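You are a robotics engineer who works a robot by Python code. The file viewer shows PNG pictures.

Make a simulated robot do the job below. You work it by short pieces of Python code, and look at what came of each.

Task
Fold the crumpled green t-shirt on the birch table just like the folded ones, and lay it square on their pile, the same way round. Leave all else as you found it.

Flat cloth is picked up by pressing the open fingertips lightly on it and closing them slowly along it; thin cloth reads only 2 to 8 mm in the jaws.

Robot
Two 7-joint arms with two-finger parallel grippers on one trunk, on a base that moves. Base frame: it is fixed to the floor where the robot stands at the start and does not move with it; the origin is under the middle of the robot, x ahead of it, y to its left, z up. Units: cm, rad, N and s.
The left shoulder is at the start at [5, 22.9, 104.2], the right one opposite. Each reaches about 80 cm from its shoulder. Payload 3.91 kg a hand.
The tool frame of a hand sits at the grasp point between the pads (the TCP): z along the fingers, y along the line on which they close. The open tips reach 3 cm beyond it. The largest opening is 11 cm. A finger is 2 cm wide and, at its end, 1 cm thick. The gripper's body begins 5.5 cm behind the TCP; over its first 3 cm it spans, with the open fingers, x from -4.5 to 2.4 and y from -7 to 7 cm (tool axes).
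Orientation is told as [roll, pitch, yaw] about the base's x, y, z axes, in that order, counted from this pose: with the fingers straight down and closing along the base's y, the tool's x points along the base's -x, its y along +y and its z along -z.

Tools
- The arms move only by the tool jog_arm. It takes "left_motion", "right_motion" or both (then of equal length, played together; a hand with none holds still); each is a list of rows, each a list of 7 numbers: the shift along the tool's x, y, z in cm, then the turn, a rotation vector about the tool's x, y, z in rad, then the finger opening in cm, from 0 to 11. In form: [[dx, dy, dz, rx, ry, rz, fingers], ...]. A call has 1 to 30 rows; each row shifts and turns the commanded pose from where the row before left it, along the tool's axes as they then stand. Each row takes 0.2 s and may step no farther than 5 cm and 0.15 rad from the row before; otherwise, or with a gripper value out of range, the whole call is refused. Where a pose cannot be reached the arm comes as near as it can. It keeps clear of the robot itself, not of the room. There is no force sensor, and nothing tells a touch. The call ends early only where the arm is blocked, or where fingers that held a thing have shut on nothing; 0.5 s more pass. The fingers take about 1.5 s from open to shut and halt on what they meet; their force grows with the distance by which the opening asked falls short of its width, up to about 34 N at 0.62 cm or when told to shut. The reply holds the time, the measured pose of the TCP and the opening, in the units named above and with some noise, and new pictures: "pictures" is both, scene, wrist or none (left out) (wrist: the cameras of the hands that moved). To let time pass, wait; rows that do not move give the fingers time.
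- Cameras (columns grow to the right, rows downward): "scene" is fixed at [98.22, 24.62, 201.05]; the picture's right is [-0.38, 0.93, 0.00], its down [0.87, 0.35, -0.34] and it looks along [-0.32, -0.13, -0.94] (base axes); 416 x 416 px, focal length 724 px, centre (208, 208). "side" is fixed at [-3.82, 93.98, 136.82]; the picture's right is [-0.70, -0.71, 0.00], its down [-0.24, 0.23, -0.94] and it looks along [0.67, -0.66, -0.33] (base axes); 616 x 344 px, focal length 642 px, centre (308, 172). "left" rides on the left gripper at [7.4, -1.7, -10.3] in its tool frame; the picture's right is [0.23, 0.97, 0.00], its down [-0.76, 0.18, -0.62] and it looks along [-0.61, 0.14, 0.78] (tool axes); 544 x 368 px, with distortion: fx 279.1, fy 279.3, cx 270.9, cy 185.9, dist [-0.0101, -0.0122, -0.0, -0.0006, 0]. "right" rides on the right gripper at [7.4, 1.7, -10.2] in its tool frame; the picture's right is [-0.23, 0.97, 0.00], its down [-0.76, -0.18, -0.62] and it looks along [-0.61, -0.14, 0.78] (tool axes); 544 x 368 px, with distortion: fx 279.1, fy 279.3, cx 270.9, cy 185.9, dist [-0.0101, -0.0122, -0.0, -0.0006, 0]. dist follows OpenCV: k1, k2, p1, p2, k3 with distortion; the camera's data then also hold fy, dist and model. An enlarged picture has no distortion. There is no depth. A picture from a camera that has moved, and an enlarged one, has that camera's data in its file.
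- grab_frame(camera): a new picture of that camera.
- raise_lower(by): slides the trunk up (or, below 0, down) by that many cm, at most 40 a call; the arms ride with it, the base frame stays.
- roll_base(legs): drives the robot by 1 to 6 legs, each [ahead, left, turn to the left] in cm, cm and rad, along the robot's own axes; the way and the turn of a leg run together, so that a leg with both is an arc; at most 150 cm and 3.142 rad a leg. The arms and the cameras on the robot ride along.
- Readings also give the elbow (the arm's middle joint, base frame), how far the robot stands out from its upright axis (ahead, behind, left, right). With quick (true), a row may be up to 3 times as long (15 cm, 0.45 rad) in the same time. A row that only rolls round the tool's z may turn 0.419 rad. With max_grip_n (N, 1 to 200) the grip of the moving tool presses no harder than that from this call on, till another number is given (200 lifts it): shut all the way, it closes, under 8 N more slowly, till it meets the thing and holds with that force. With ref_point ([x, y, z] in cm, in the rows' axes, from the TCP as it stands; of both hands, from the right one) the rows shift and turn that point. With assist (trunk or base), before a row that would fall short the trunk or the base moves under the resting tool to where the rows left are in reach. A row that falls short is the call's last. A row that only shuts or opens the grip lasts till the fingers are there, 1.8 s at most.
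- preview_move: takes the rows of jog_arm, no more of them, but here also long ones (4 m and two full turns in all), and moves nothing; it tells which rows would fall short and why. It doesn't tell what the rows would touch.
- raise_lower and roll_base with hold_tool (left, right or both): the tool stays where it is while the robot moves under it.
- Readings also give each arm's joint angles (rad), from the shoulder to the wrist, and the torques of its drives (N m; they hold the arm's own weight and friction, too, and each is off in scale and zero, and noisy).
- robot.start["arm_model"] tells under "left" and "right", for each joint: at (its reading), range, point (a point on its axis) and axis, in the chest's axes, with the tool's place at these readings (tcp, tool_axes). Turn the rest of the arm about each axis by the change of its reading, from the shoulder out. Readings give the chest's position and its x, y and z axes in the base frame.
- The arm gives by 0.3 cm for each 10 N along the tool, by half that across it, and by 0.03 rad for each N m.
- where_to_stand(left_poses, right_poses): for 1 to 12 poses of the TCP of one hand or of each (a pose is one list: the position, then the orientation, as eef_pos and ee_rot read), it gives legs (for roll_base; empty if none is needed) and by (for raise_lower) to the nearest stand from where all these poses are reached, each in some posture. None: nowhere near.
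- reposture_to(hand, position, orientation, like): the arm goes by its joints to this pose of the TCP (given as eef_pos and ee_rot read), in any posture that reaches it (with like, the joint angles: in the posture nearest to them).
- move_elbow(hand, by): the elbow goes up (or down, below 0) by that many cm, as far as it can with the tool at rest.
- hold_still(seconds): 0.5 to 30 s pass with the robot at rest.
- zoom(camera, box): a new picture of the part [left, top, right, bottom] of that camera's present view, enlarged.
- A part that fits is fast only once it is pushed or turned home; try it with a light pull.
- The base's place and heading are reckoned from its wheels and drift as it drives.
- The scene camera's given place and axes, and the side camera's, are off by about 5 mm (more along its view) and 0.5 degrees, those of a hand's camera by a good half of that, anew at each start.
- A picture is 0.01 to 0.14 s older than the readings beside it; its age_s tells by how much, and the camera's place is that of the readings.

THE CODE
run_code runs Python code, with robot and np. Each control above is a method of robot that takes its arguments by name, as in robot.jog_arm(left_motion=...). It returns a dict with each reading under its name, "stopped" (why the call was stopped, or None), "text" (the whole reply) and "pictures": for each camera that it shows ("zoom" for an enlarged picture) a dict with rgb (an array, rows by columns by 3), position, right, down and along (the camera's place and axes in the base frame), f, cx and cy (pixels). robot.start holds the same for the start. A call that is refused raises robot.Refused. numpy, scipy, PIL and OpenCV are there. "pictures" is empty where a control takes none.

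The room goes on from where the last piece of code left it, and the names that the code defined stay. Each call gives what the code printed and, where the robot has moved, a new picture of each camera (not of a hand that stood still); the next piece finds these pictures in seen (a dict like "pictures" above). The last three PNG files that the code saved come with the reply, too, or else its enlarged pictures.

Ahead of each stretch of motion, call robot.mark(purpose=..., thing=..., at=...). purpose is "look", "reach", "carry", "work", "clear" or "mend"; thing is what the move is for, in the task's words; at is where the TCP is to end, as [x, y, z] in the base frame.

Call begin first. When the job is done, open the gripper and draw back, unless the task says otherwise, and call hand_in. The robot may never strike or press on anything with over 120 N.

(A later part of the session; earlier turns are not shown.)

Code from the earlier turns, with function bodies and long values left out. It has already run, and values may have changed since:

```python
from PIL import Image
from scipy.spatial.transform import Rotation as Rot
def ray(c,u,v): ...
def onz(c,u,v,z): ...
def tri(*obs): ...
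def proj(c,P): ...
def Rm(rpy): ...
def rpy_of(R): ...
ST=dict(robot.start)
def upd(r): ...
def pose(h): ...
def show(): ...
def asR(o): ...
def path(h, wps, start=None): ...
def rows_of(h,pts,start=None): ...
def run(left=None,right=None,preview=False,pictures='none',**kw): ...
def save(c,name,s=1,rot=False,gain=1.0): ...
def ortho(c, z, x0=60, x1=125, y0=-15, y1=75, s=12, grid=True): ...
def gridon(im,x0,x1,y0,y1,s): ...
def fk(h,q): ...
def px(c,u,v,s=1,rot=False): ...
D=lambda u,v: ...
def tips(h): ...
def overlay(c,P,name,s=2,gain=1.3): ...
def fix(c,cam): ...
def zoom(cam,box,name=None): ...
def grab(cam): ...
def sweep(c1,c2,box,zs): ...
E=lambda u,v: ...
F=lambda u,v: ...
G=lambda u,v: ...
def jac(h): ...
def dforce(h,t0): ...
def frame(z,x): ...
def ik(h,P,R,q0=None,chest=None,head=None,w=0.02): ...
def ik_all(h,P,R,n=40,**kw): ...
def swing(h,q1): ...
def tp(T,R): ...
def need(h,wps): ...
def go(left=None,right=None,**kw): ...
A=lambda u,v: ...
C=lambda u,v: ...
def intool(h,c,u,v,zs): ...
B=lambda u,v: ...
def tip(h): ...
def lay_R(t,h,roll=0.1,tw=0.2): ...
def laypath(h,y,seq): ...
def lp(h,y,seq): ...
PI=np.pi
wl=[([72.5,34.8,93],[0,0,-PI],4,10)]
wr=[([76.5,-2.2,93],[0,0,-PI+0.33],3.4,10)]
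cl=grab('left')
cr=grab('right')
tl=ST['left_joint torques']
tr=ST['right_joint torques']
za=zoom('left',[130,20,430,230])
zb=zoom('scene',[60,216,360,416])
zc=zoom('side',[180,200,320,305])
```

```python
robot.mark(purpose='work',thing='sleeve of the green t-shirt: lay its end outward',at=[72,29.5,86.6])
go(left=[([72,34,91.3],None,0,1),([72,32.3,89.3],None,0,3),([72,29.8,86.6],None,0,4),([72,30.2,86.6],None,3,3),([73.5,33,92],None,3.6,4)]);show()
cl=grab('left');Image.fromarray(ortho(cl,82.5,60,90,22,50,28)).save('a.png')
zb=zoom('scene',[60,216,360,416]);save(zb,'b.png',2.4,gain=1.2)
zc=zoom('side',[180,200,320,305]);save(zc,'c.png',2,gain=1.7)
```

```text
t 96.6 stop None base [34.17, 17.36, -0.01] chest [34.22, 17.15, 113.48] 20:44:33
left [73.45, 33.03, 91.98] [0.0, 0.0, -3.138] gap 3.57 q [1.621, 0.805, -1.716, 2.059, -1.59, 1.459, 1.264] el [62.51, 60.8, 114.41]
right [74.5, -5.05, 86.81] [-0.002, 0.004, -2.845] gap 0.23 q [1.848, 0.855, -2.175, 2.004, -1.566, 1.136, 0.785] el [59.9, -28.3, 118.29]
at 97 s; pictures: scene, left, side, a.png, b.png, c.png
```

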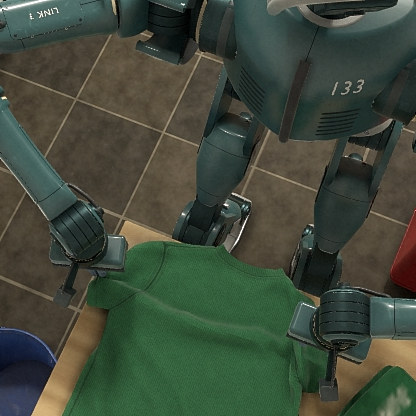

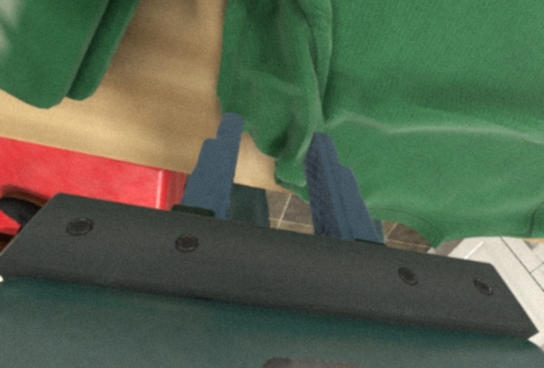

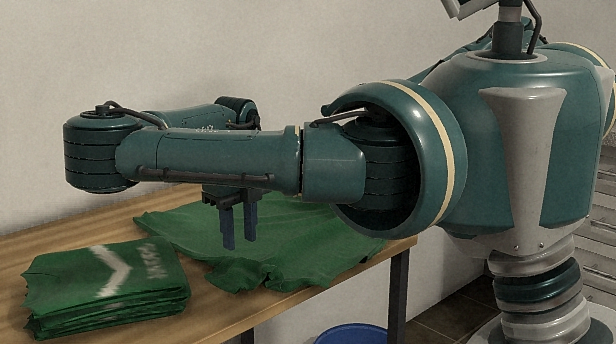

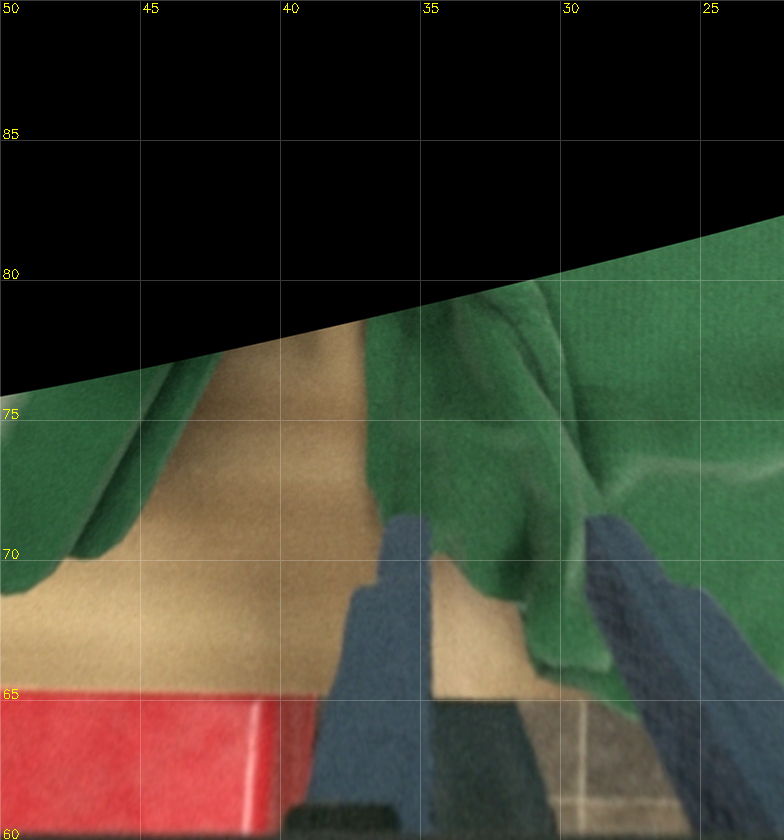

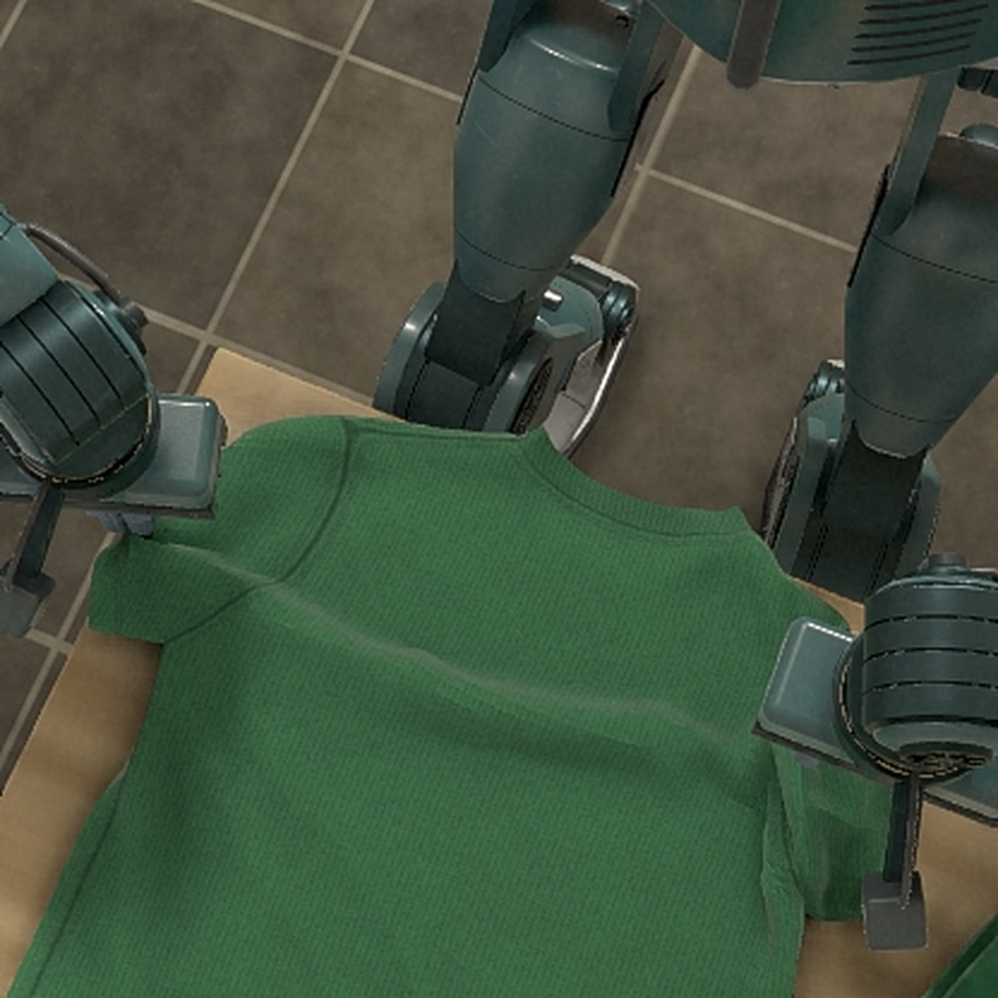

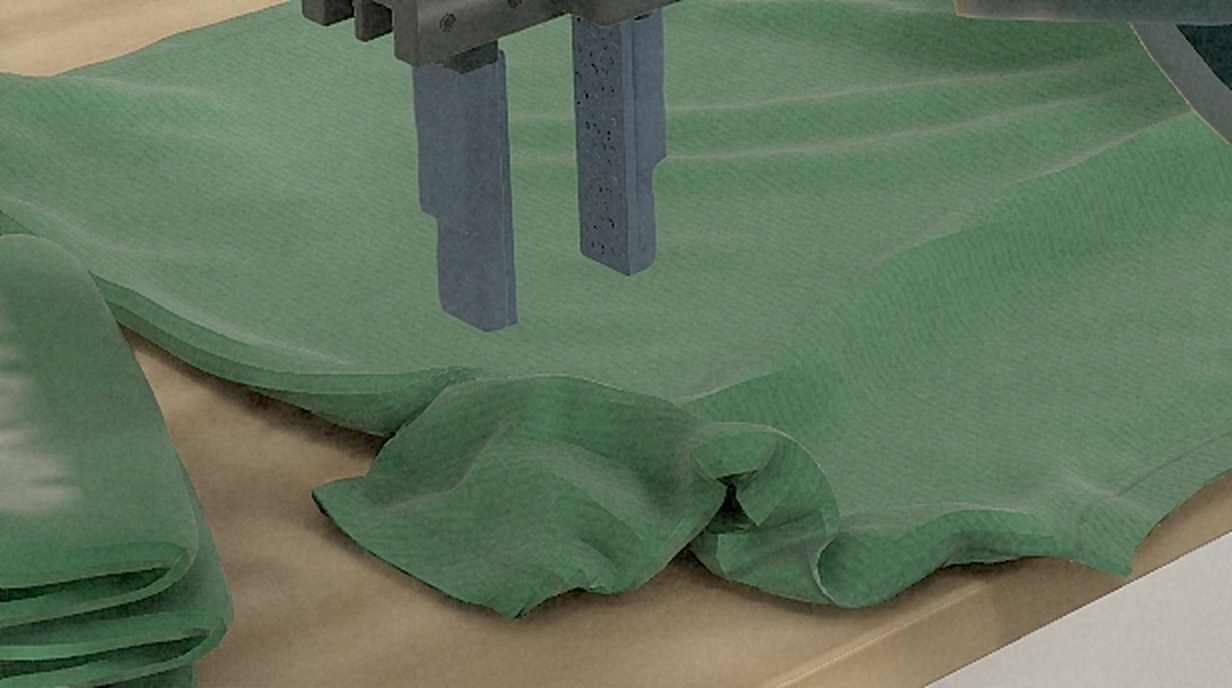

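```python
robot.mark(purpose='reach',thing='end of the left-hand sleeve of the green t-shirt',at=[75.2,36.1,84.9])
go(left=[([75.2,36.1,87.5],[0,0,-PI],3.6,3),([75.2,36.1,86],None,3.6,1)]);tl=ST['left_joint torques']
go(left=[([75.2,36.1,84.85],[0,0,-PI],3.6,2)]);print(dforce('left',tl),ST['left_eef_pos'])
za=zoom('left',[180,60,380,210]);save(za,'a.png',1.6,gain=1.4)
```

```text
[-1.2  0.5  4.6] [75.27, 36.12, 84.97]
at 99 s; pictures: scene, left, side, a.png
```

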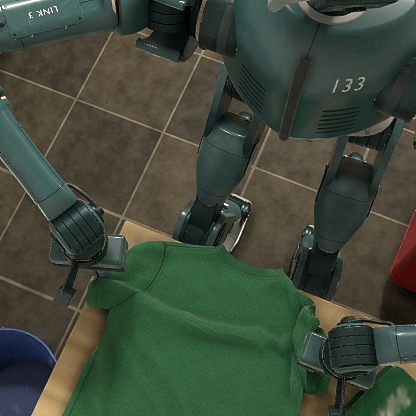

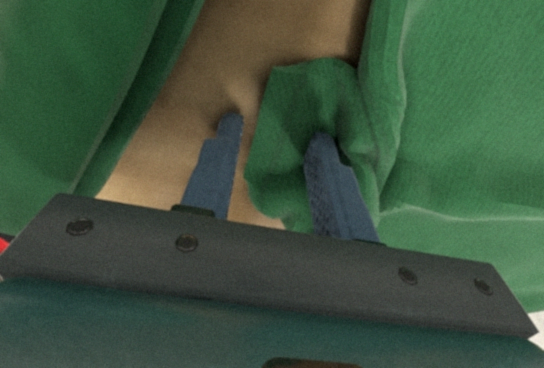

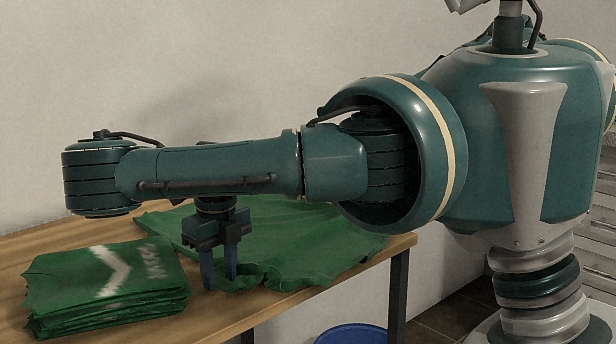

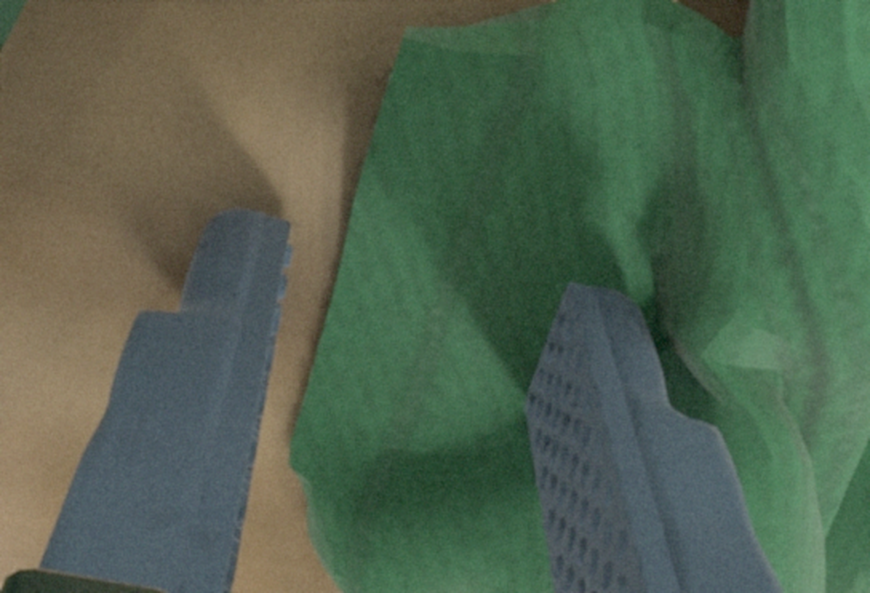

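```python
robot.mark(purpose='work',thing='sleeves of the green t-shirt: draw out straight',at=[73.3,40.6,86.6])
go(left=[([75.2,36.1,84.85],[0,0,-PI],0,8),(None,None,0,1)]);print(ST['left_finger_gap'])
go(left=[([74.8,37,86.8],None,0,2),([73.3,40.5,86.6],[0,0,-PI-0.25],0,5)]);show()
zb=zoom('scene',[60,216,400,416]);Image.fromarray(ortho(zb,82.5,58,105,-12,50,16)).save('b.png')
zc=zoom('side',[110,170,400,310]);save(zc,'c.png',2,gain=1.5)
cl=grab('left');save(cl,'a.png',2)
```

```text
0.3
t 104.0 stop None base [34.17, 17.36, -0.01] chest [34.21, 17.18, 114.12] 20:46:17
left [73.26, 40.57, 86.34] [-0.005, 0.0, 2.894] gap 0.3 q [1.508, 1.012, -1.798, 2.056, -1.738, 1.342, 0.827] el [57.61, 65.1, 112.5]
right [74.5, -5.04, 86.81] [-0.002, 0.004, -2.843] gap 0.23 q [1.838, 0.85, -2.183, 1.998, -1.578, 1.121, 0.789] el [60.09, -28.19, 118.69]
at 105 s; pictures: scene, left, side, b.png, c.png, a.png
```

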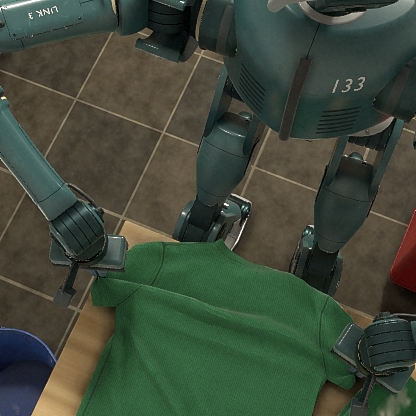

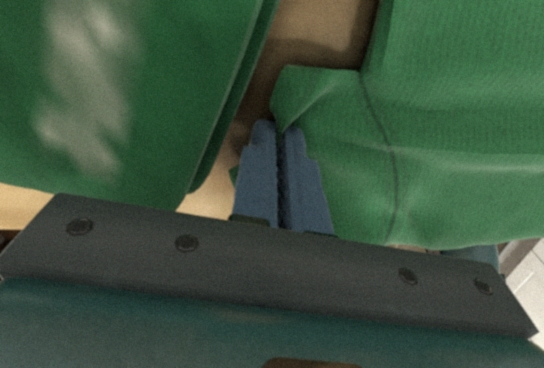

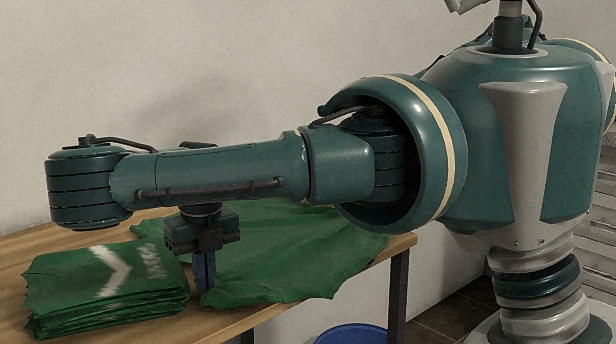

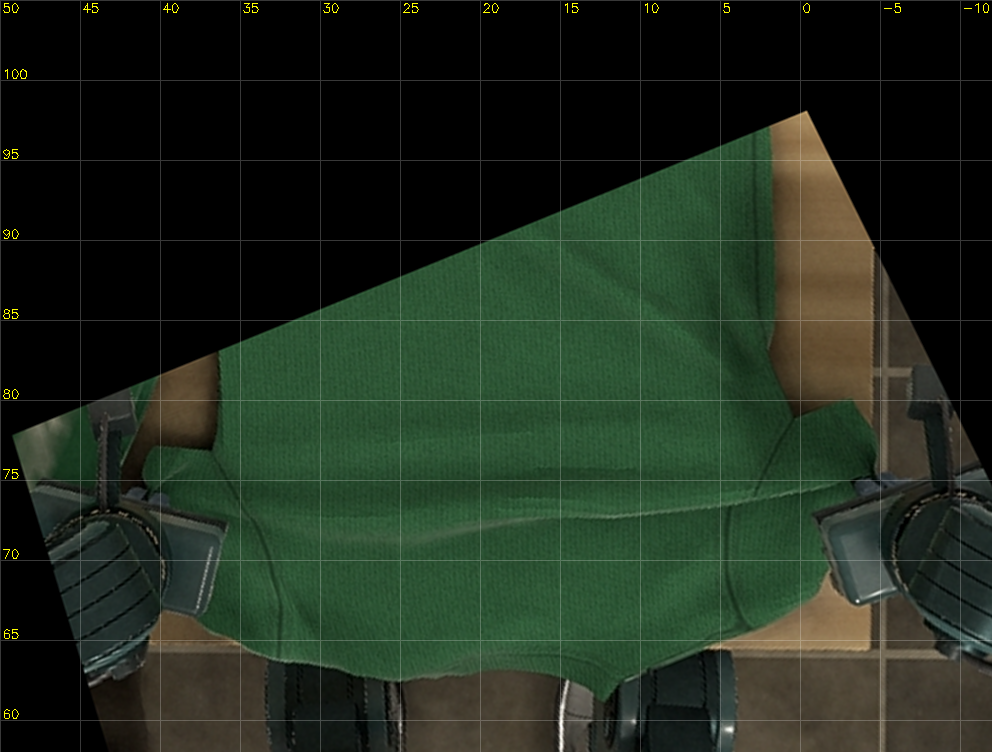

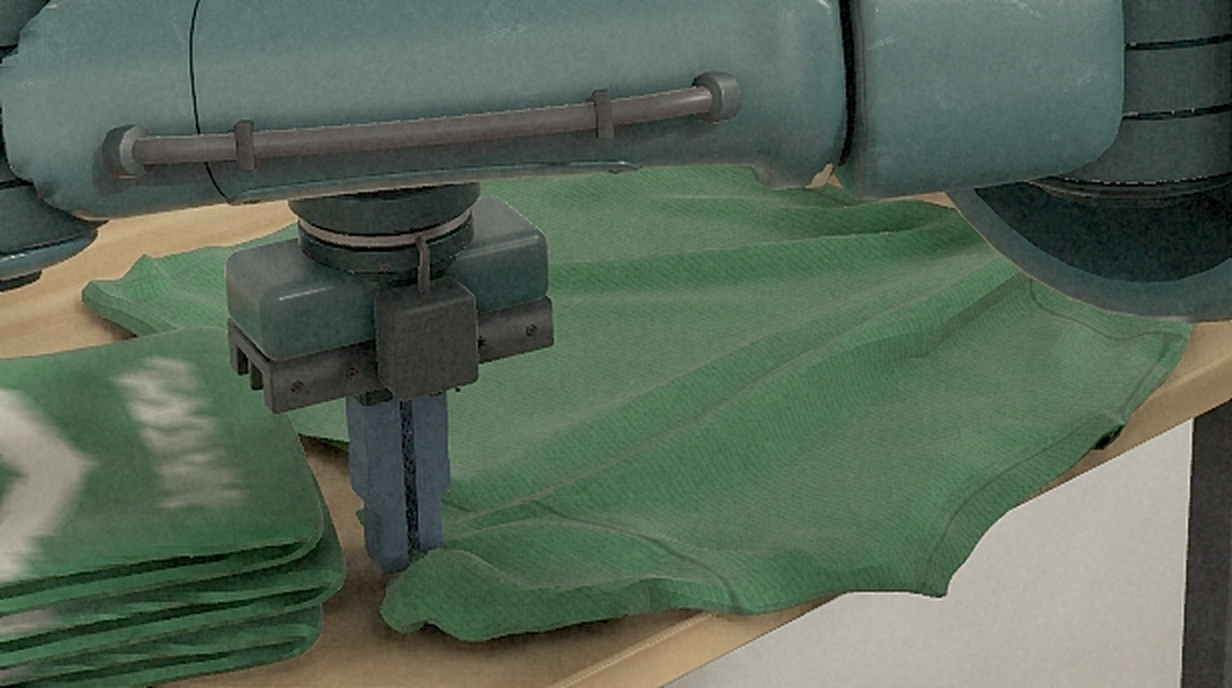

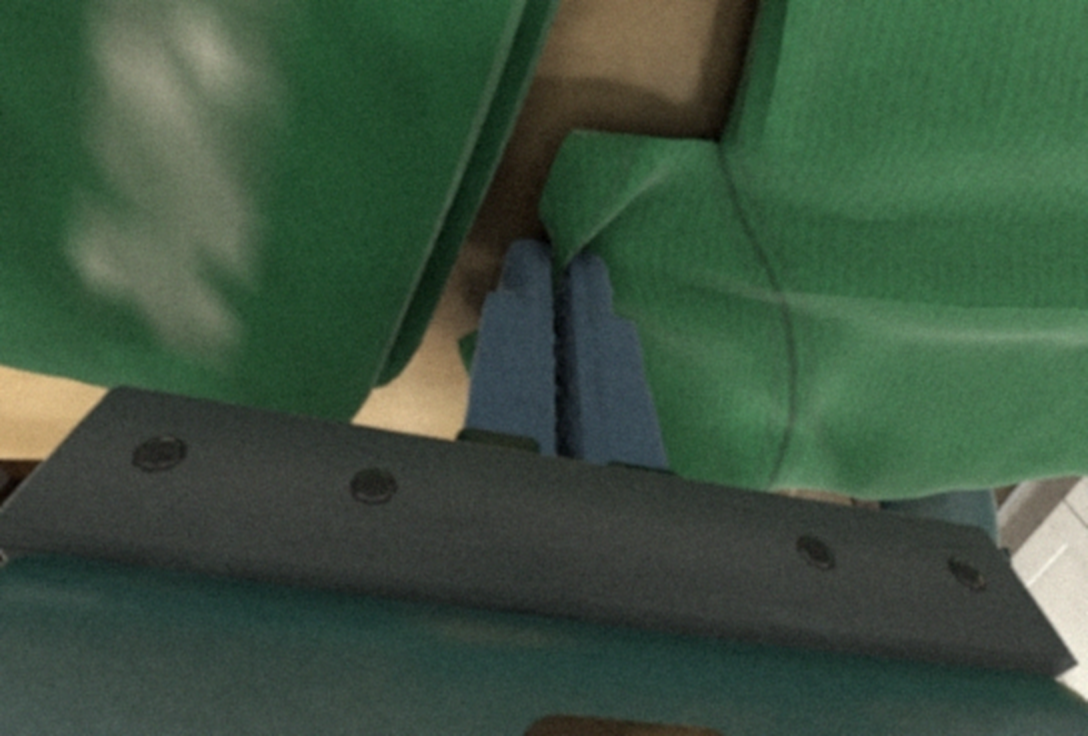

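```python
zc=zoom('side',[100,170,400,310])
a=ortho(zc,82.4,58,120,-12,50,14,grid=False);b=ortho(zb,82.4,58,120,-12,50,14,grid=False)
m=(b.sum(2)>0)[...,None];Image.fromarray(gridon(np.where(m,b,(255*(a/255.)**.7).astype(np.uint8)),58,120,-12,50,14)).save('a.png')
Image.fromarray(gridon((255*(a/255.)**.7).astype(np.uint8),58,120,-12,50,14)).save('b.png')
```

```text
at 105 s; pictures: a.png, b.png
```

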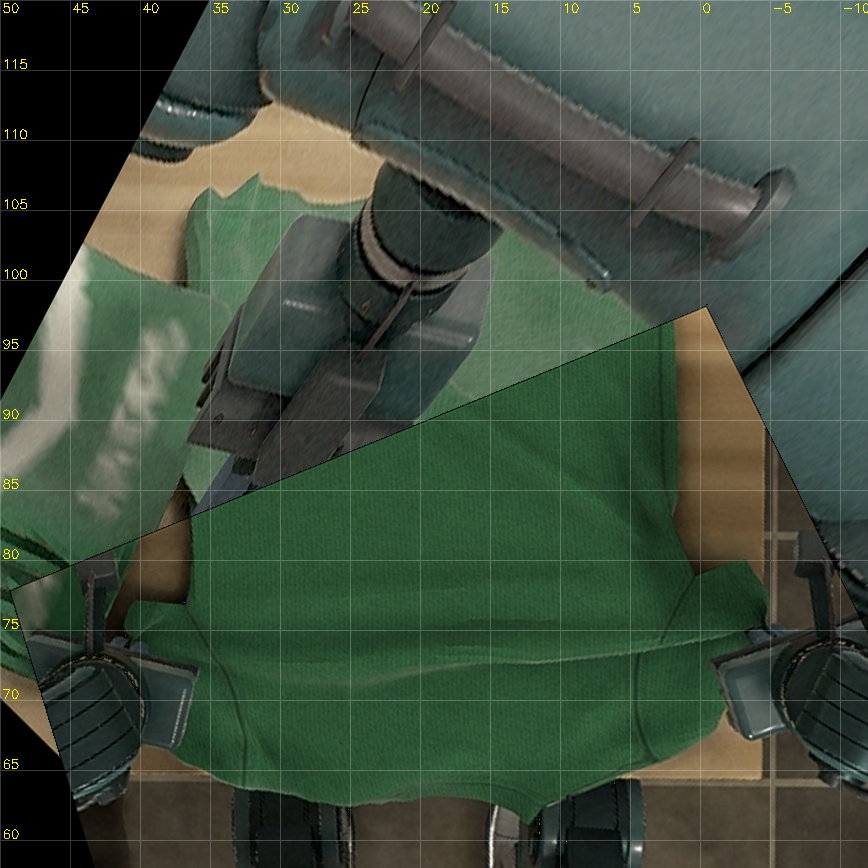

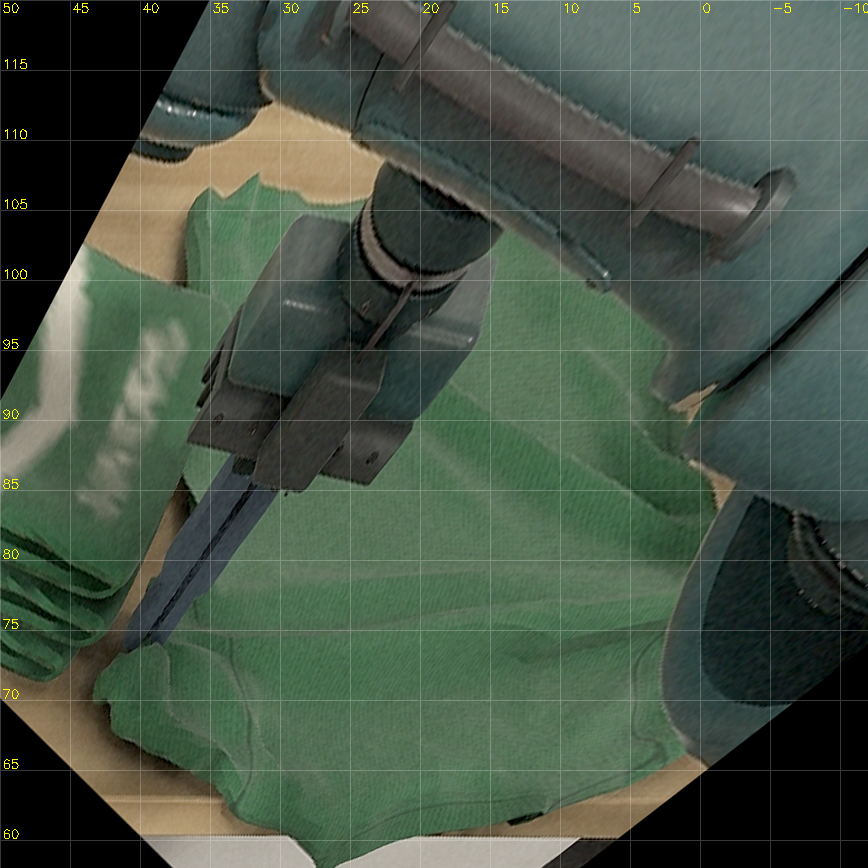

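```python
def arc(y0,y1,x0,x1,hgt,z0,z1,yaw0,yaw1,n,pitch=0):
    out=[];yc=(y0+y1)/2
    for i in range(1,n+1):
        s=i/n;a=PI*s;R=Rot.from_euler('y',pitch).as_matrix()@Rm([0,0,yaw0+(yaw1-yaw0)*s])
        out.append((tp([x0+(x1-x0)*s,yc+(y0-yc)*np.cos(a),z0+(z1-z0)*s+hgt*np.sin(a)],R),R,0,1))
    return out
wr=arc(-5,20.8,74.5,75.0,10,83.8,84.6,-PI+.3,-PI-.25,18)
wl=[([73.5,39.9,86.4],None,0,3)]
go(right=wr,left=wl,preview=True)
robot.mark(purpose='work',thing='green t-shirt: fold the first sleeve and side over',at=list(wr[-1][0]))
go(right=wr,left=wl);show()
zb=zoom('scene',[60,216,400,416]);Image.fromarray(ortho(zb,82.7,58,105,-12,50,16)).save('b.png')
zc=zoom('side',[110,170,400,310]);save(zc,'c.png',2,gain=1.5)
cr=grab('right');save(cr,'a.png',2)
```

```text
every row is in reach
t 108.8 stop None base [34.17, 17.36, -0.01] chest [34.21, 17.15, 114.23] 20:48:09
left [73.53, 39.89, 86.4] [-0.005, 0.0, 2.894] gap 0.3 q [1.504, 0.988, -1.794, 2.046, -1.738, 1.346, 0.841] el [58.22, 64.7, 112.62]
right [74.98, 20.8, 87.54] [0.003, 0.0, 2.897] gap 0.23 q [1.768, 0.049, -2.042, 1.599, -1.365, 1.115, 1.691] el [69.72, -5.82, 119.4]
at 109 s; pictures: scene, right, left, side, b.png, c.png, a.png
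```

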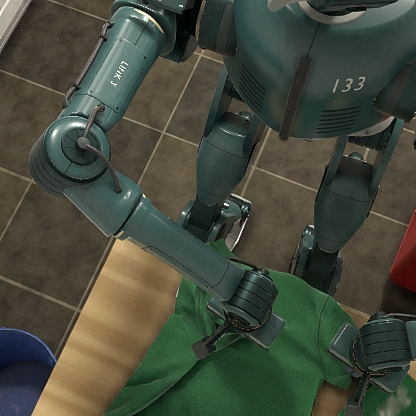

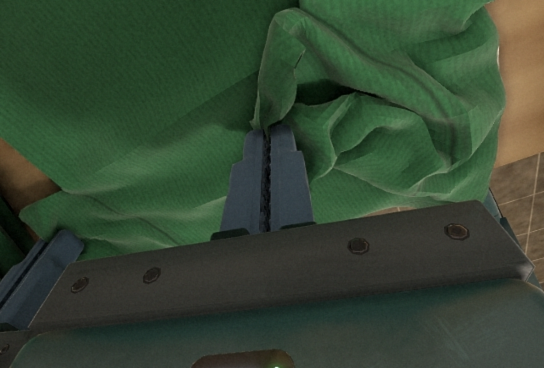

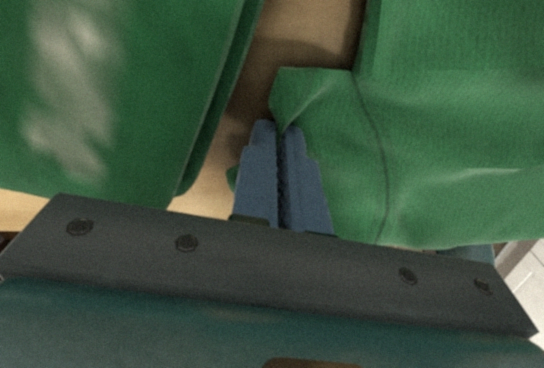

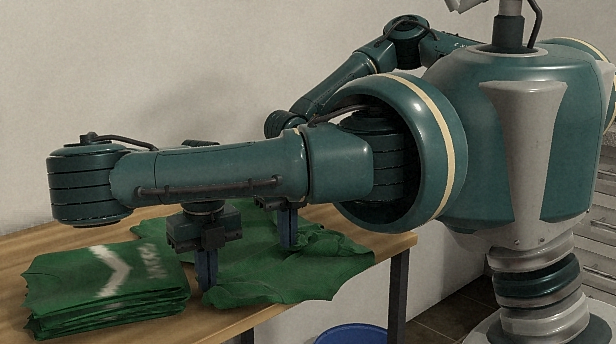

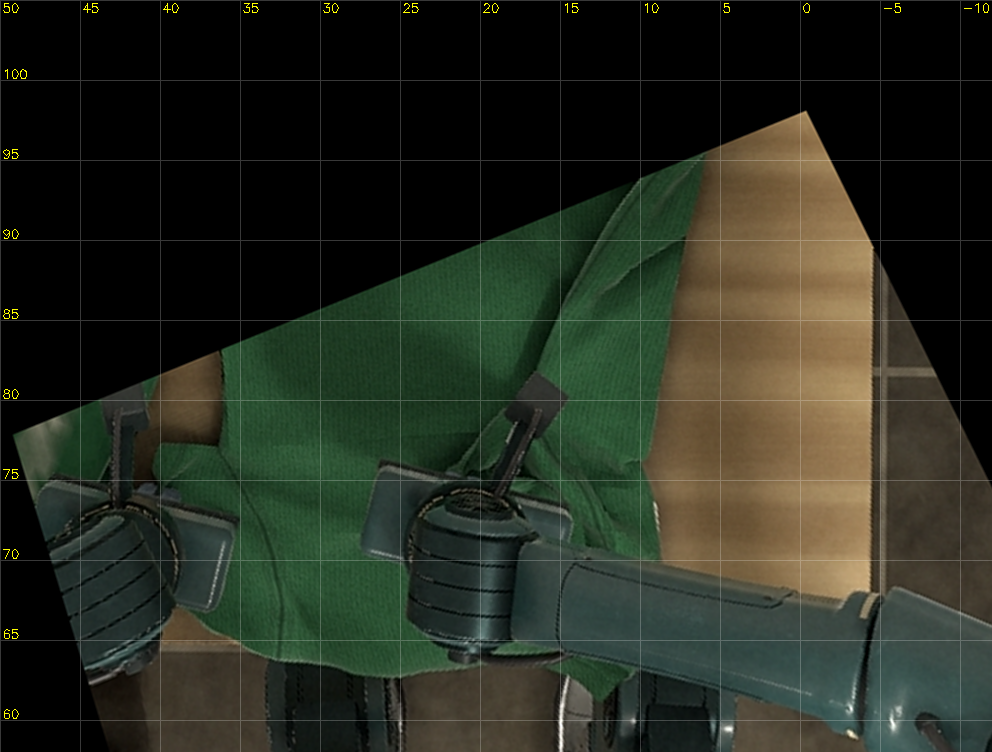

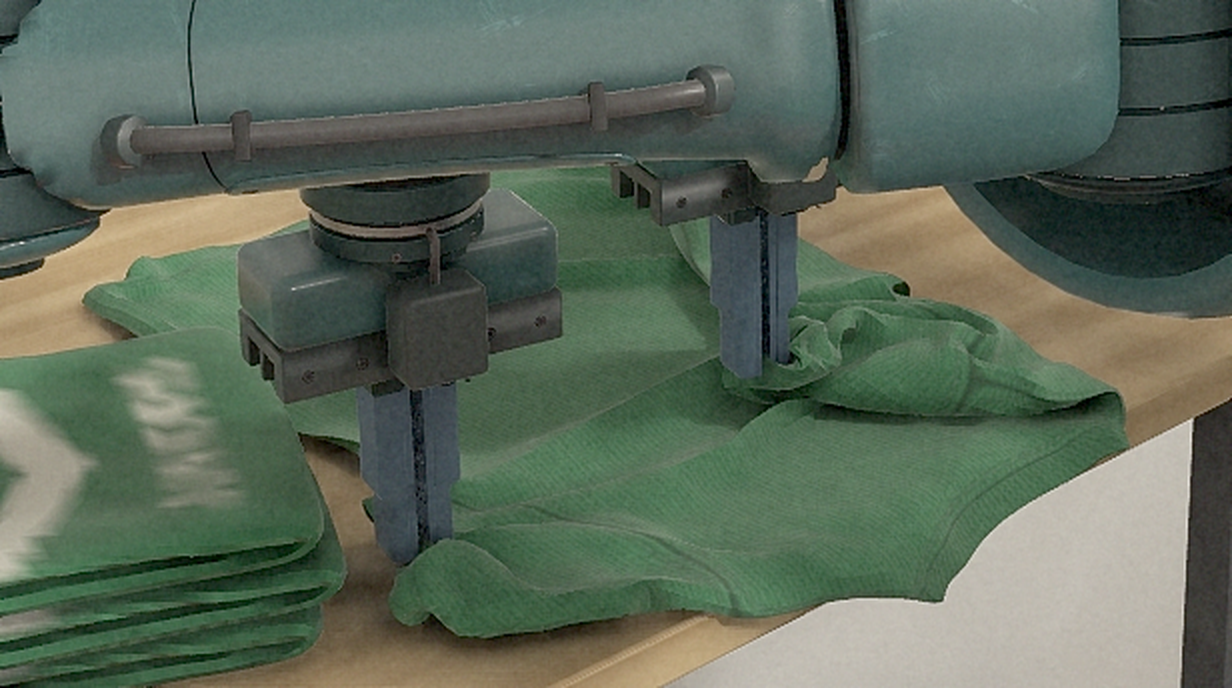

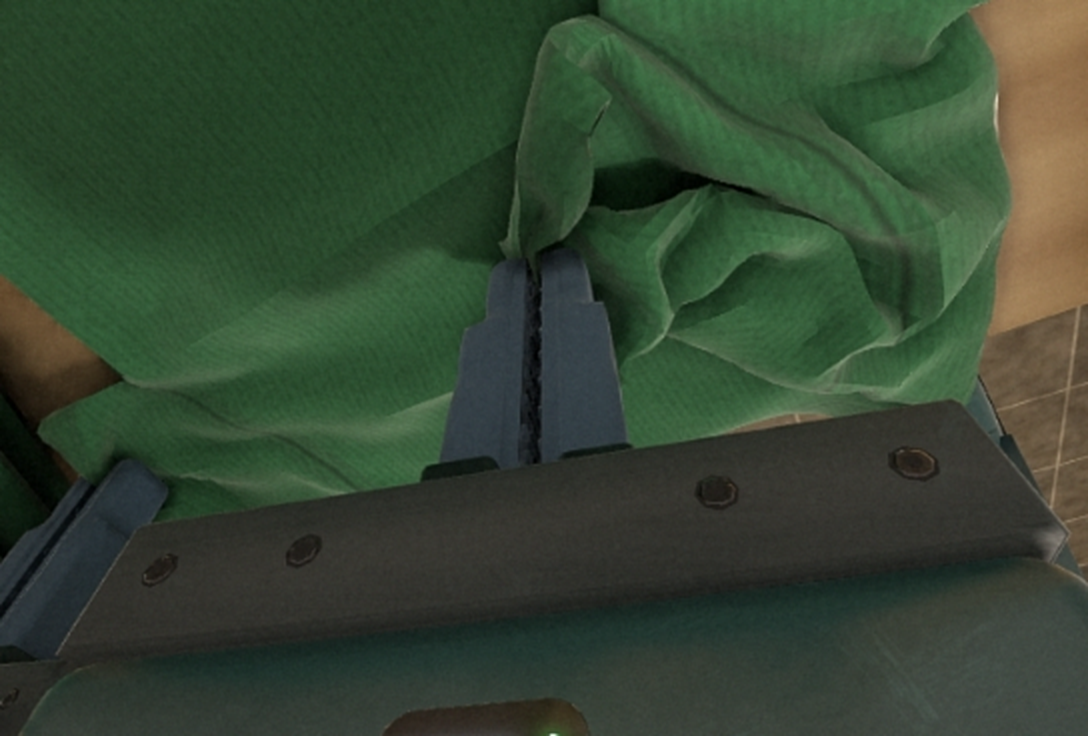

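```python
robot.mark(purpose='clear',thing='first sleeve of the green t-shirt',at=[80,14,97])
go(right=[([75,21.5,86.8],None,0,2),([75,22.8,86.6],None,2.6,3),([75,25,86.8],None,3,2),([76,24,91],None,3,2),([78,15,96],[0,0,-PI],3,4)]);show()
zc=zoom('side',[230,200,390,300]);save(zc,'c.png',2,gain=1.5)
cr=zoom('right',[100,0,440,230]);save(cr,'a.png',2,gain=1.3)
```

```text
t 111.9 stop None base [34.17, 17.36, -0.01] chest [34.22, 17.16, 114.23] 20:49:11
left [73.53, 39.91, 86.39] [-0.005, 0.0, 2.894] gap 0.3 q [1.504, 0.988, -1.794, 2.046, -1.738, 1.346, 0.841] el [58.22, 64.7, 112.62]
right [77.97, 15.06, 96.02] [-0.003, 0.002, 3.135] gap 2.81 q [1.883, 0.265, -1.927, 1.663, -1.285, 1.281, 1.3] el [68.1, -12.32, 122.9]
at 112 s; pictures: scene, right, side, c.png, a.png
```

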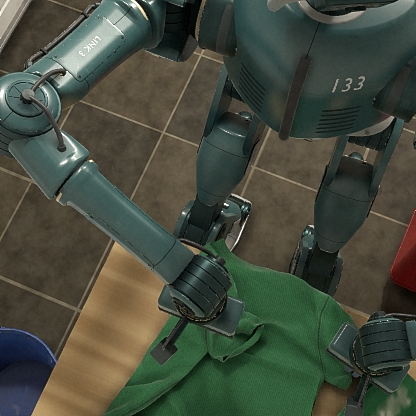

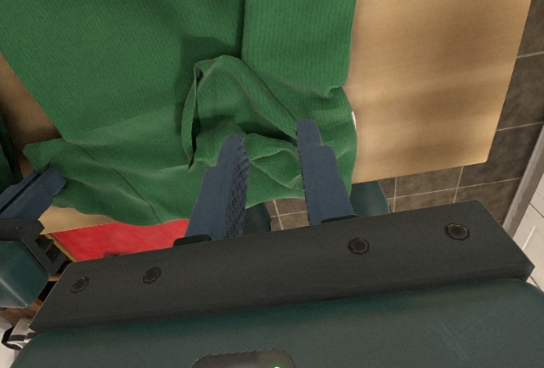

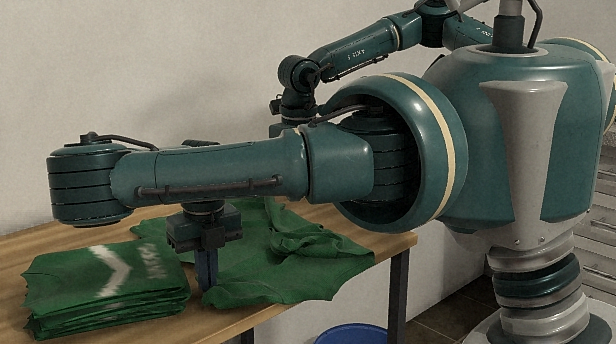

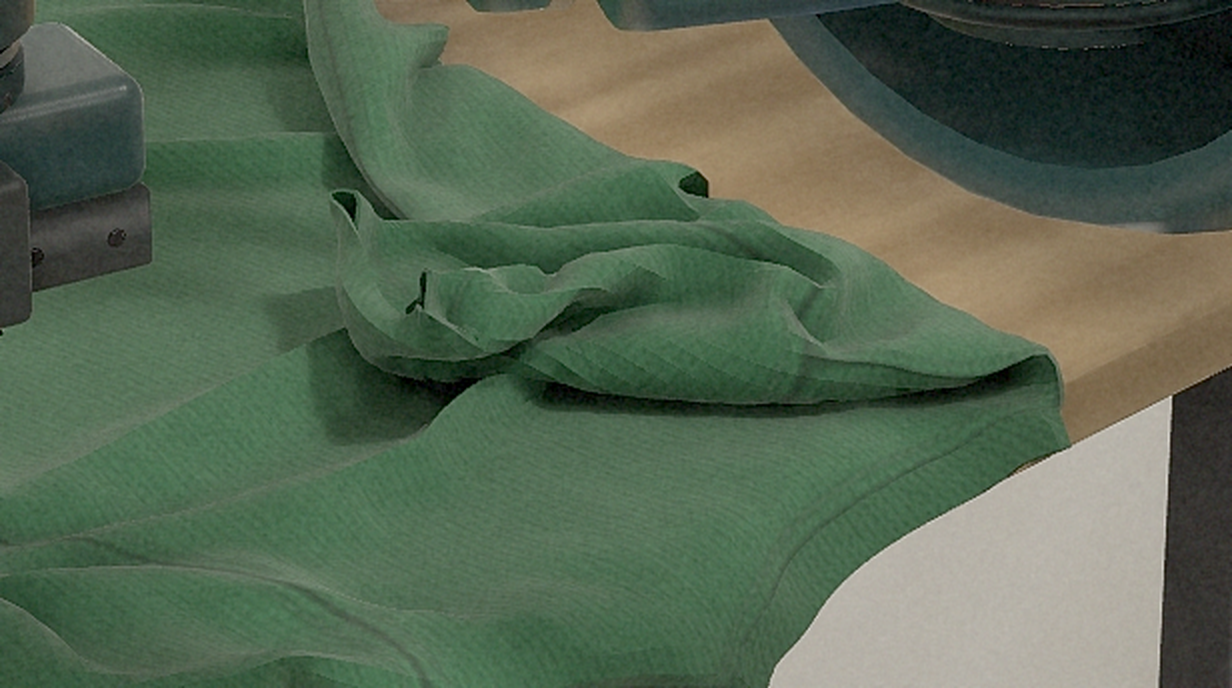

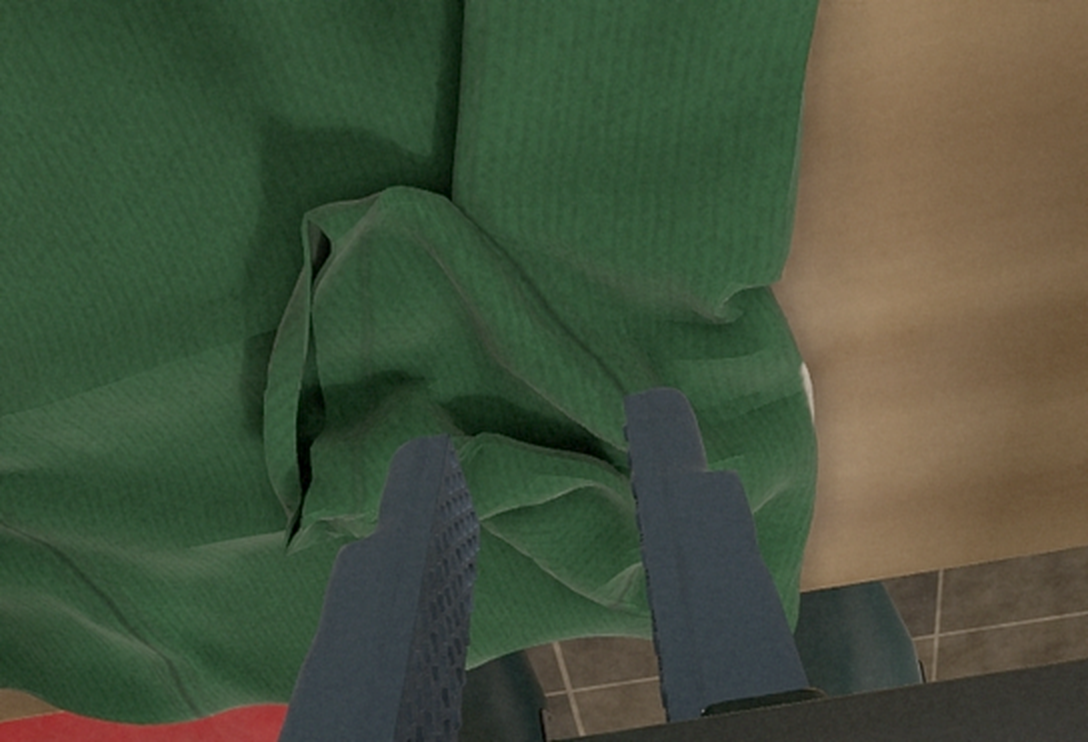

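```python
Image.fromarray(ortho(cr,83.5,58,88,0,32,28)).save('a.png')
zb=zoom('scene',[170,270,290,390]);save(zb,'b.png',2.2,gain=1.3)
Z=lambda u,v:px(cr,u,v,2);C=lambda u,v:px(zc,u,v,2)
print('under corner',tri(Z(305,213),C(335,193)))
print('top corner',tri(Z(287,552),C(410,315)))
print('pleat',tri(Z(775,285),C(705,182)))
print('shoulder fold',onz(*C(1050,357),83.3),onz(*C(1068,445),81.5))
```

```text
under corner (array([81.06, 19.95, 85.17]), [0.13, 0.13])
top corner (array([72.82, 24.2 , 85.7 ]), [0.15, 0.15])
pleat (array([76.46,  9.54, 83.7 ]), [0.06, 0.06])
shoulder fold [62.6860875  10.54599063 83.3       ] [61.28378695 11.38441017 81.5       ]
at 112 s; pictures: a.png, b.png
```

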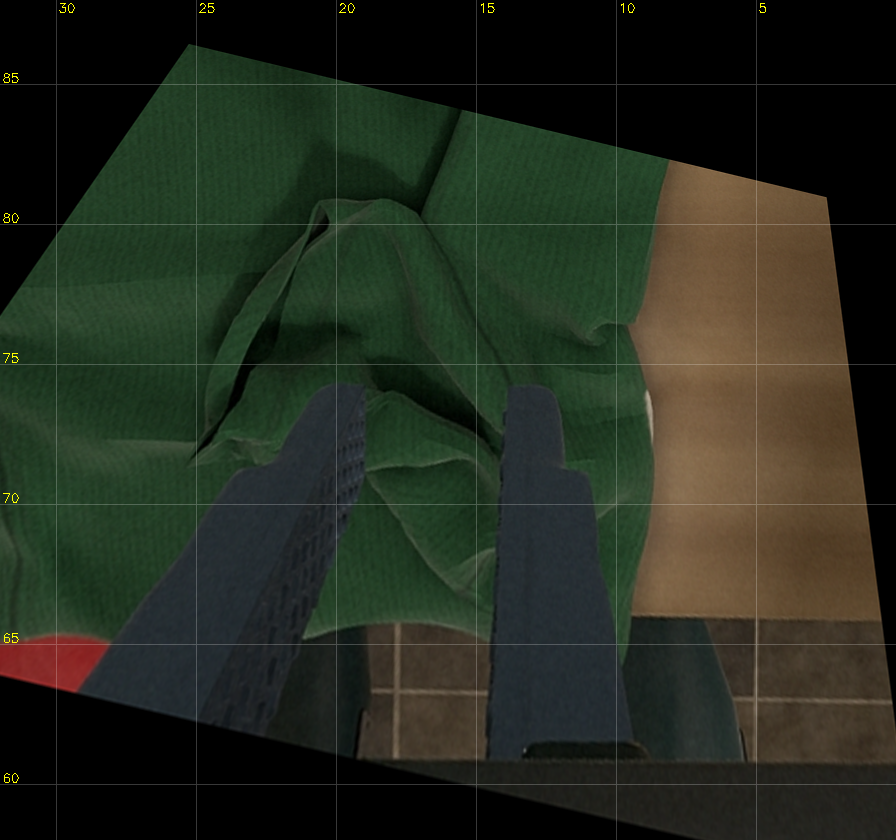

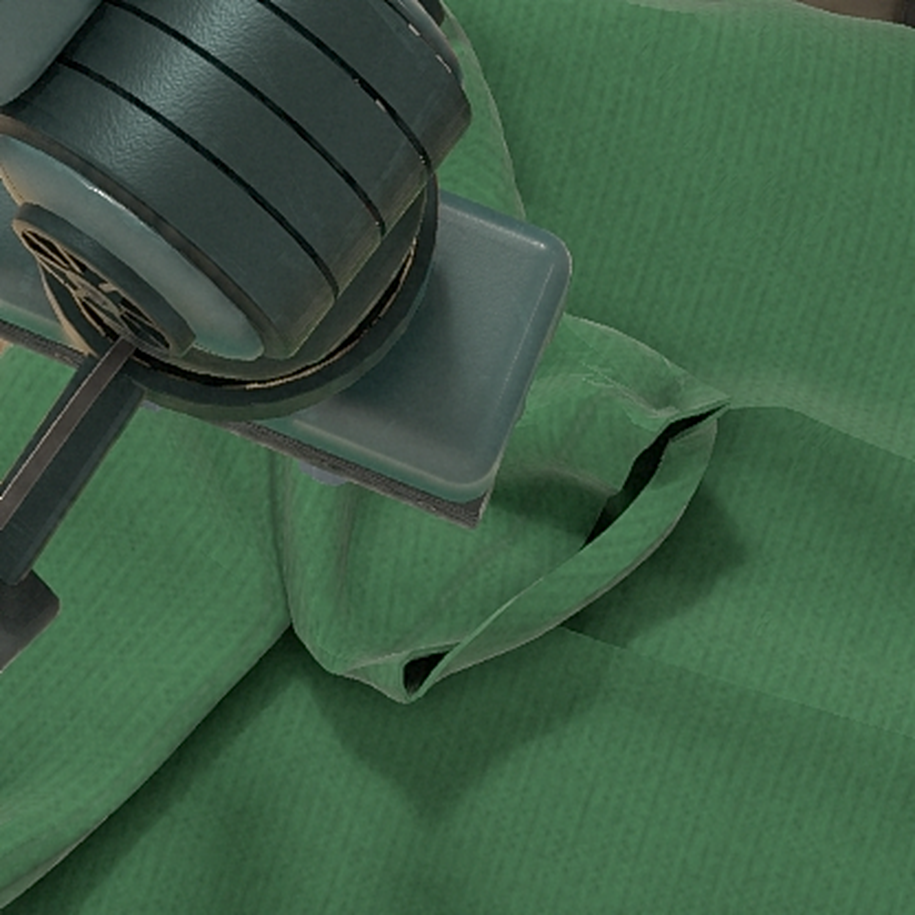

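```python
robot.mark(purpose='mend',thing='first sleeve of the green t-shirt: smooth it',at=[73.4,22.9,86.9])
go(right=[([73.6,22.8,91],[0,0,-PI-.3],3.6,4),([73.6,22.8,86.7],None,3.6,3)]);show()
za=zoom('right',[180,60,380,210]);save(za,'a.png',1.6,gain=1.4)
zc=zoom('side',[230,200,390,300]);save(zc,'c.png',2,gain=1.5)
```

```text
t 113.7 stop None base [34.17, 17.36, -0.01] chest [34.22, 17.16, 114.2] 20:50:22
left [73.54, 39.89, 86.4] [-0.005, 0.0, 2.894] gap 0.3 q [1.506, 0.988, -1.794, 2.046, -1.737, 1.346, 0.841] el [58.21, 64.7, 112.5]
right [73.51, 22.66, 86.63] [0.005, -0.004, 2.848] gap 3.42 q [1.752, -0.009, -2.044, 1.588, -1.372, 1.105, 1.789] el [69.71, -4.0, 118.92]
at 114 s; pictures: scene, right, side, a.png, c.png
```

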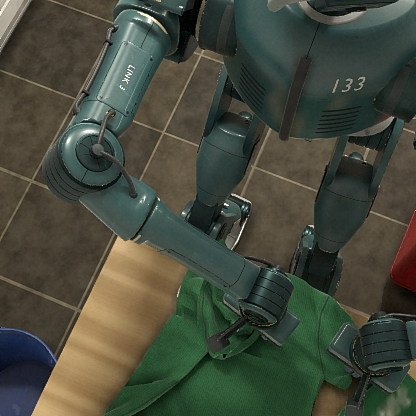

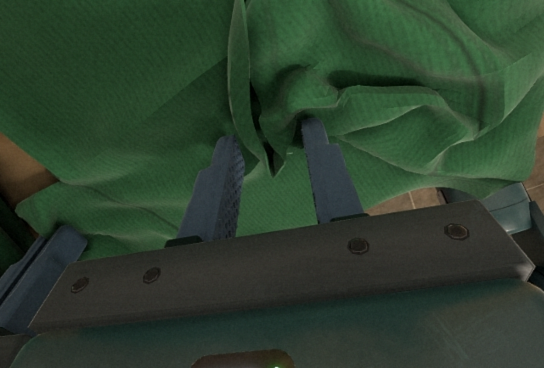

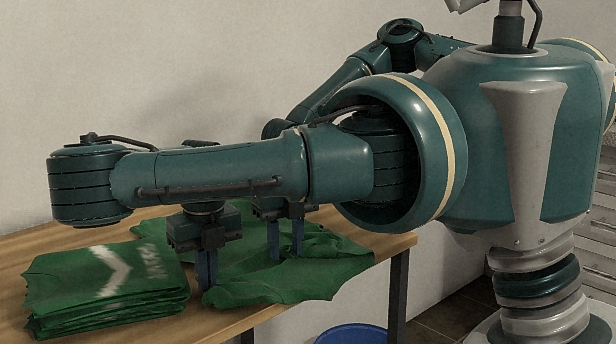

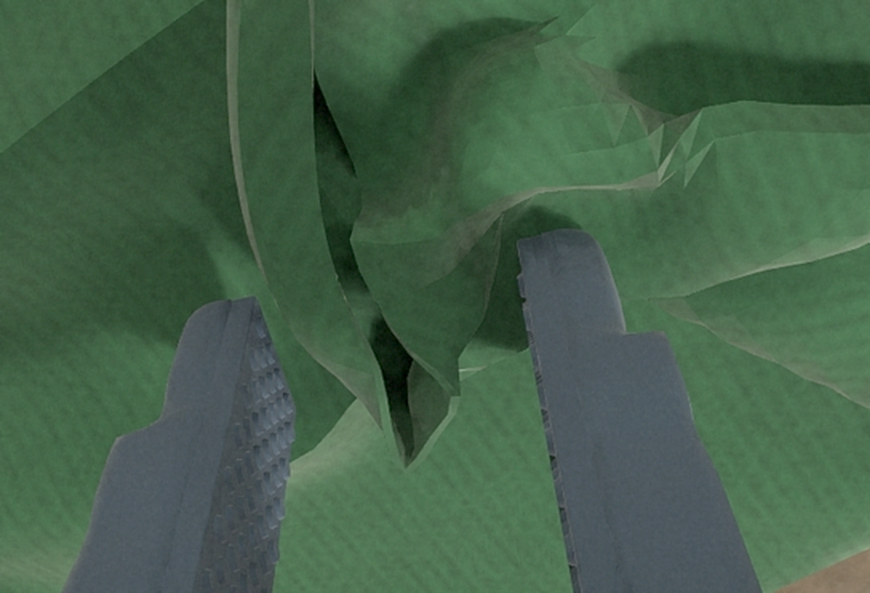

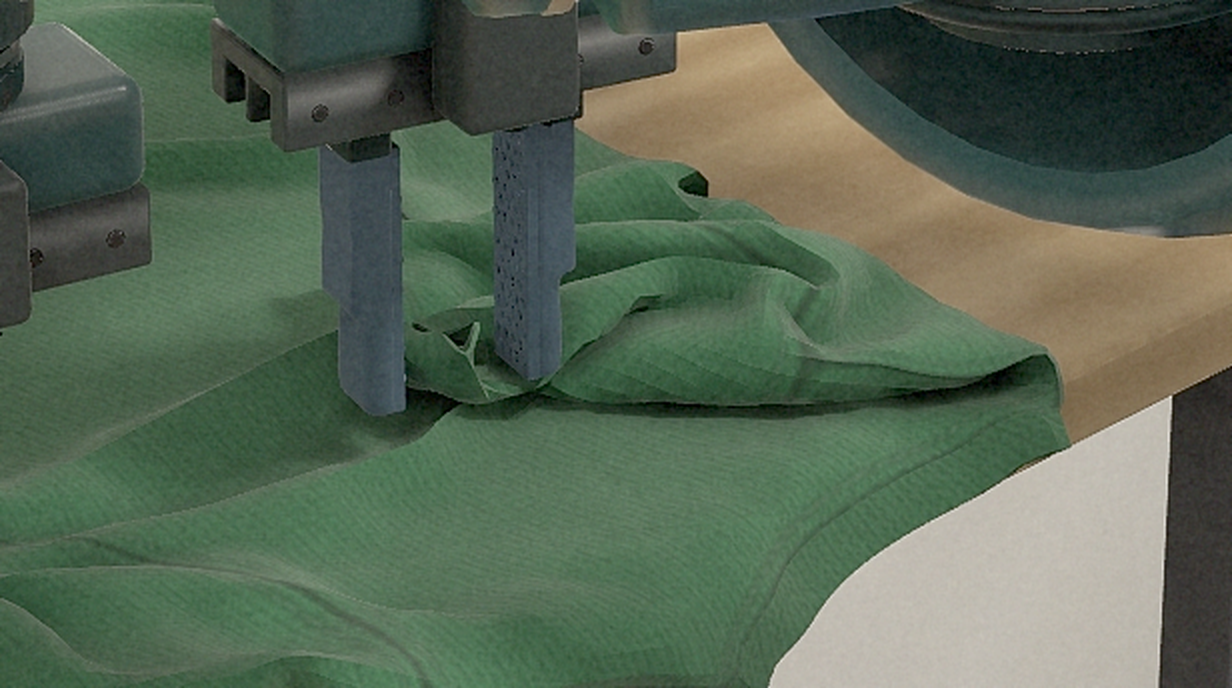

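```python
go(right=[([73.6,22.6,86.7],None,0,6),(None,None,0,1)]);print(ST['right_finger_gap'])
go(right=[([72.5,22.6,89.3],[0,0,-PI-.2],0,3),([70.3,23.6,88.5],[0,0,-PI-.2],0,3),([70.0,24,86.8],[0,0,-PI-.25],0,3)]);show()
za=zoom('right',[150,0,544,240]);save(za,'a.png',2,gain=1.4)
zc=zoom('side',[230,200,390,300]);save(zc,'c.png',2,gain=1.5)
```

```text
0.27
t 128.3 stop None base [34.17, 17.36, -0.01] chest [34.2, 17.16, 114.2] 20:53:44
left [73.53, 39.89, 86.4] [-0.005, 0.0, 2.894] gap 0.3 q [1.506, 0.988, -1.794, 2.046, -1.737, 1.346, 0.841] el [58.21, 64.7, 112.5]
right [70.01, 24.0, 86.81] [0.0, 0.007, 2.887] gap 0.27 q [1.772, -0.049, -2.035, 1.679, -1.407, 1.087, 1.887] el [69.5, -2.69, 119.5]
at 128 s; pictures: scene, right, side, a.png, c.png
```

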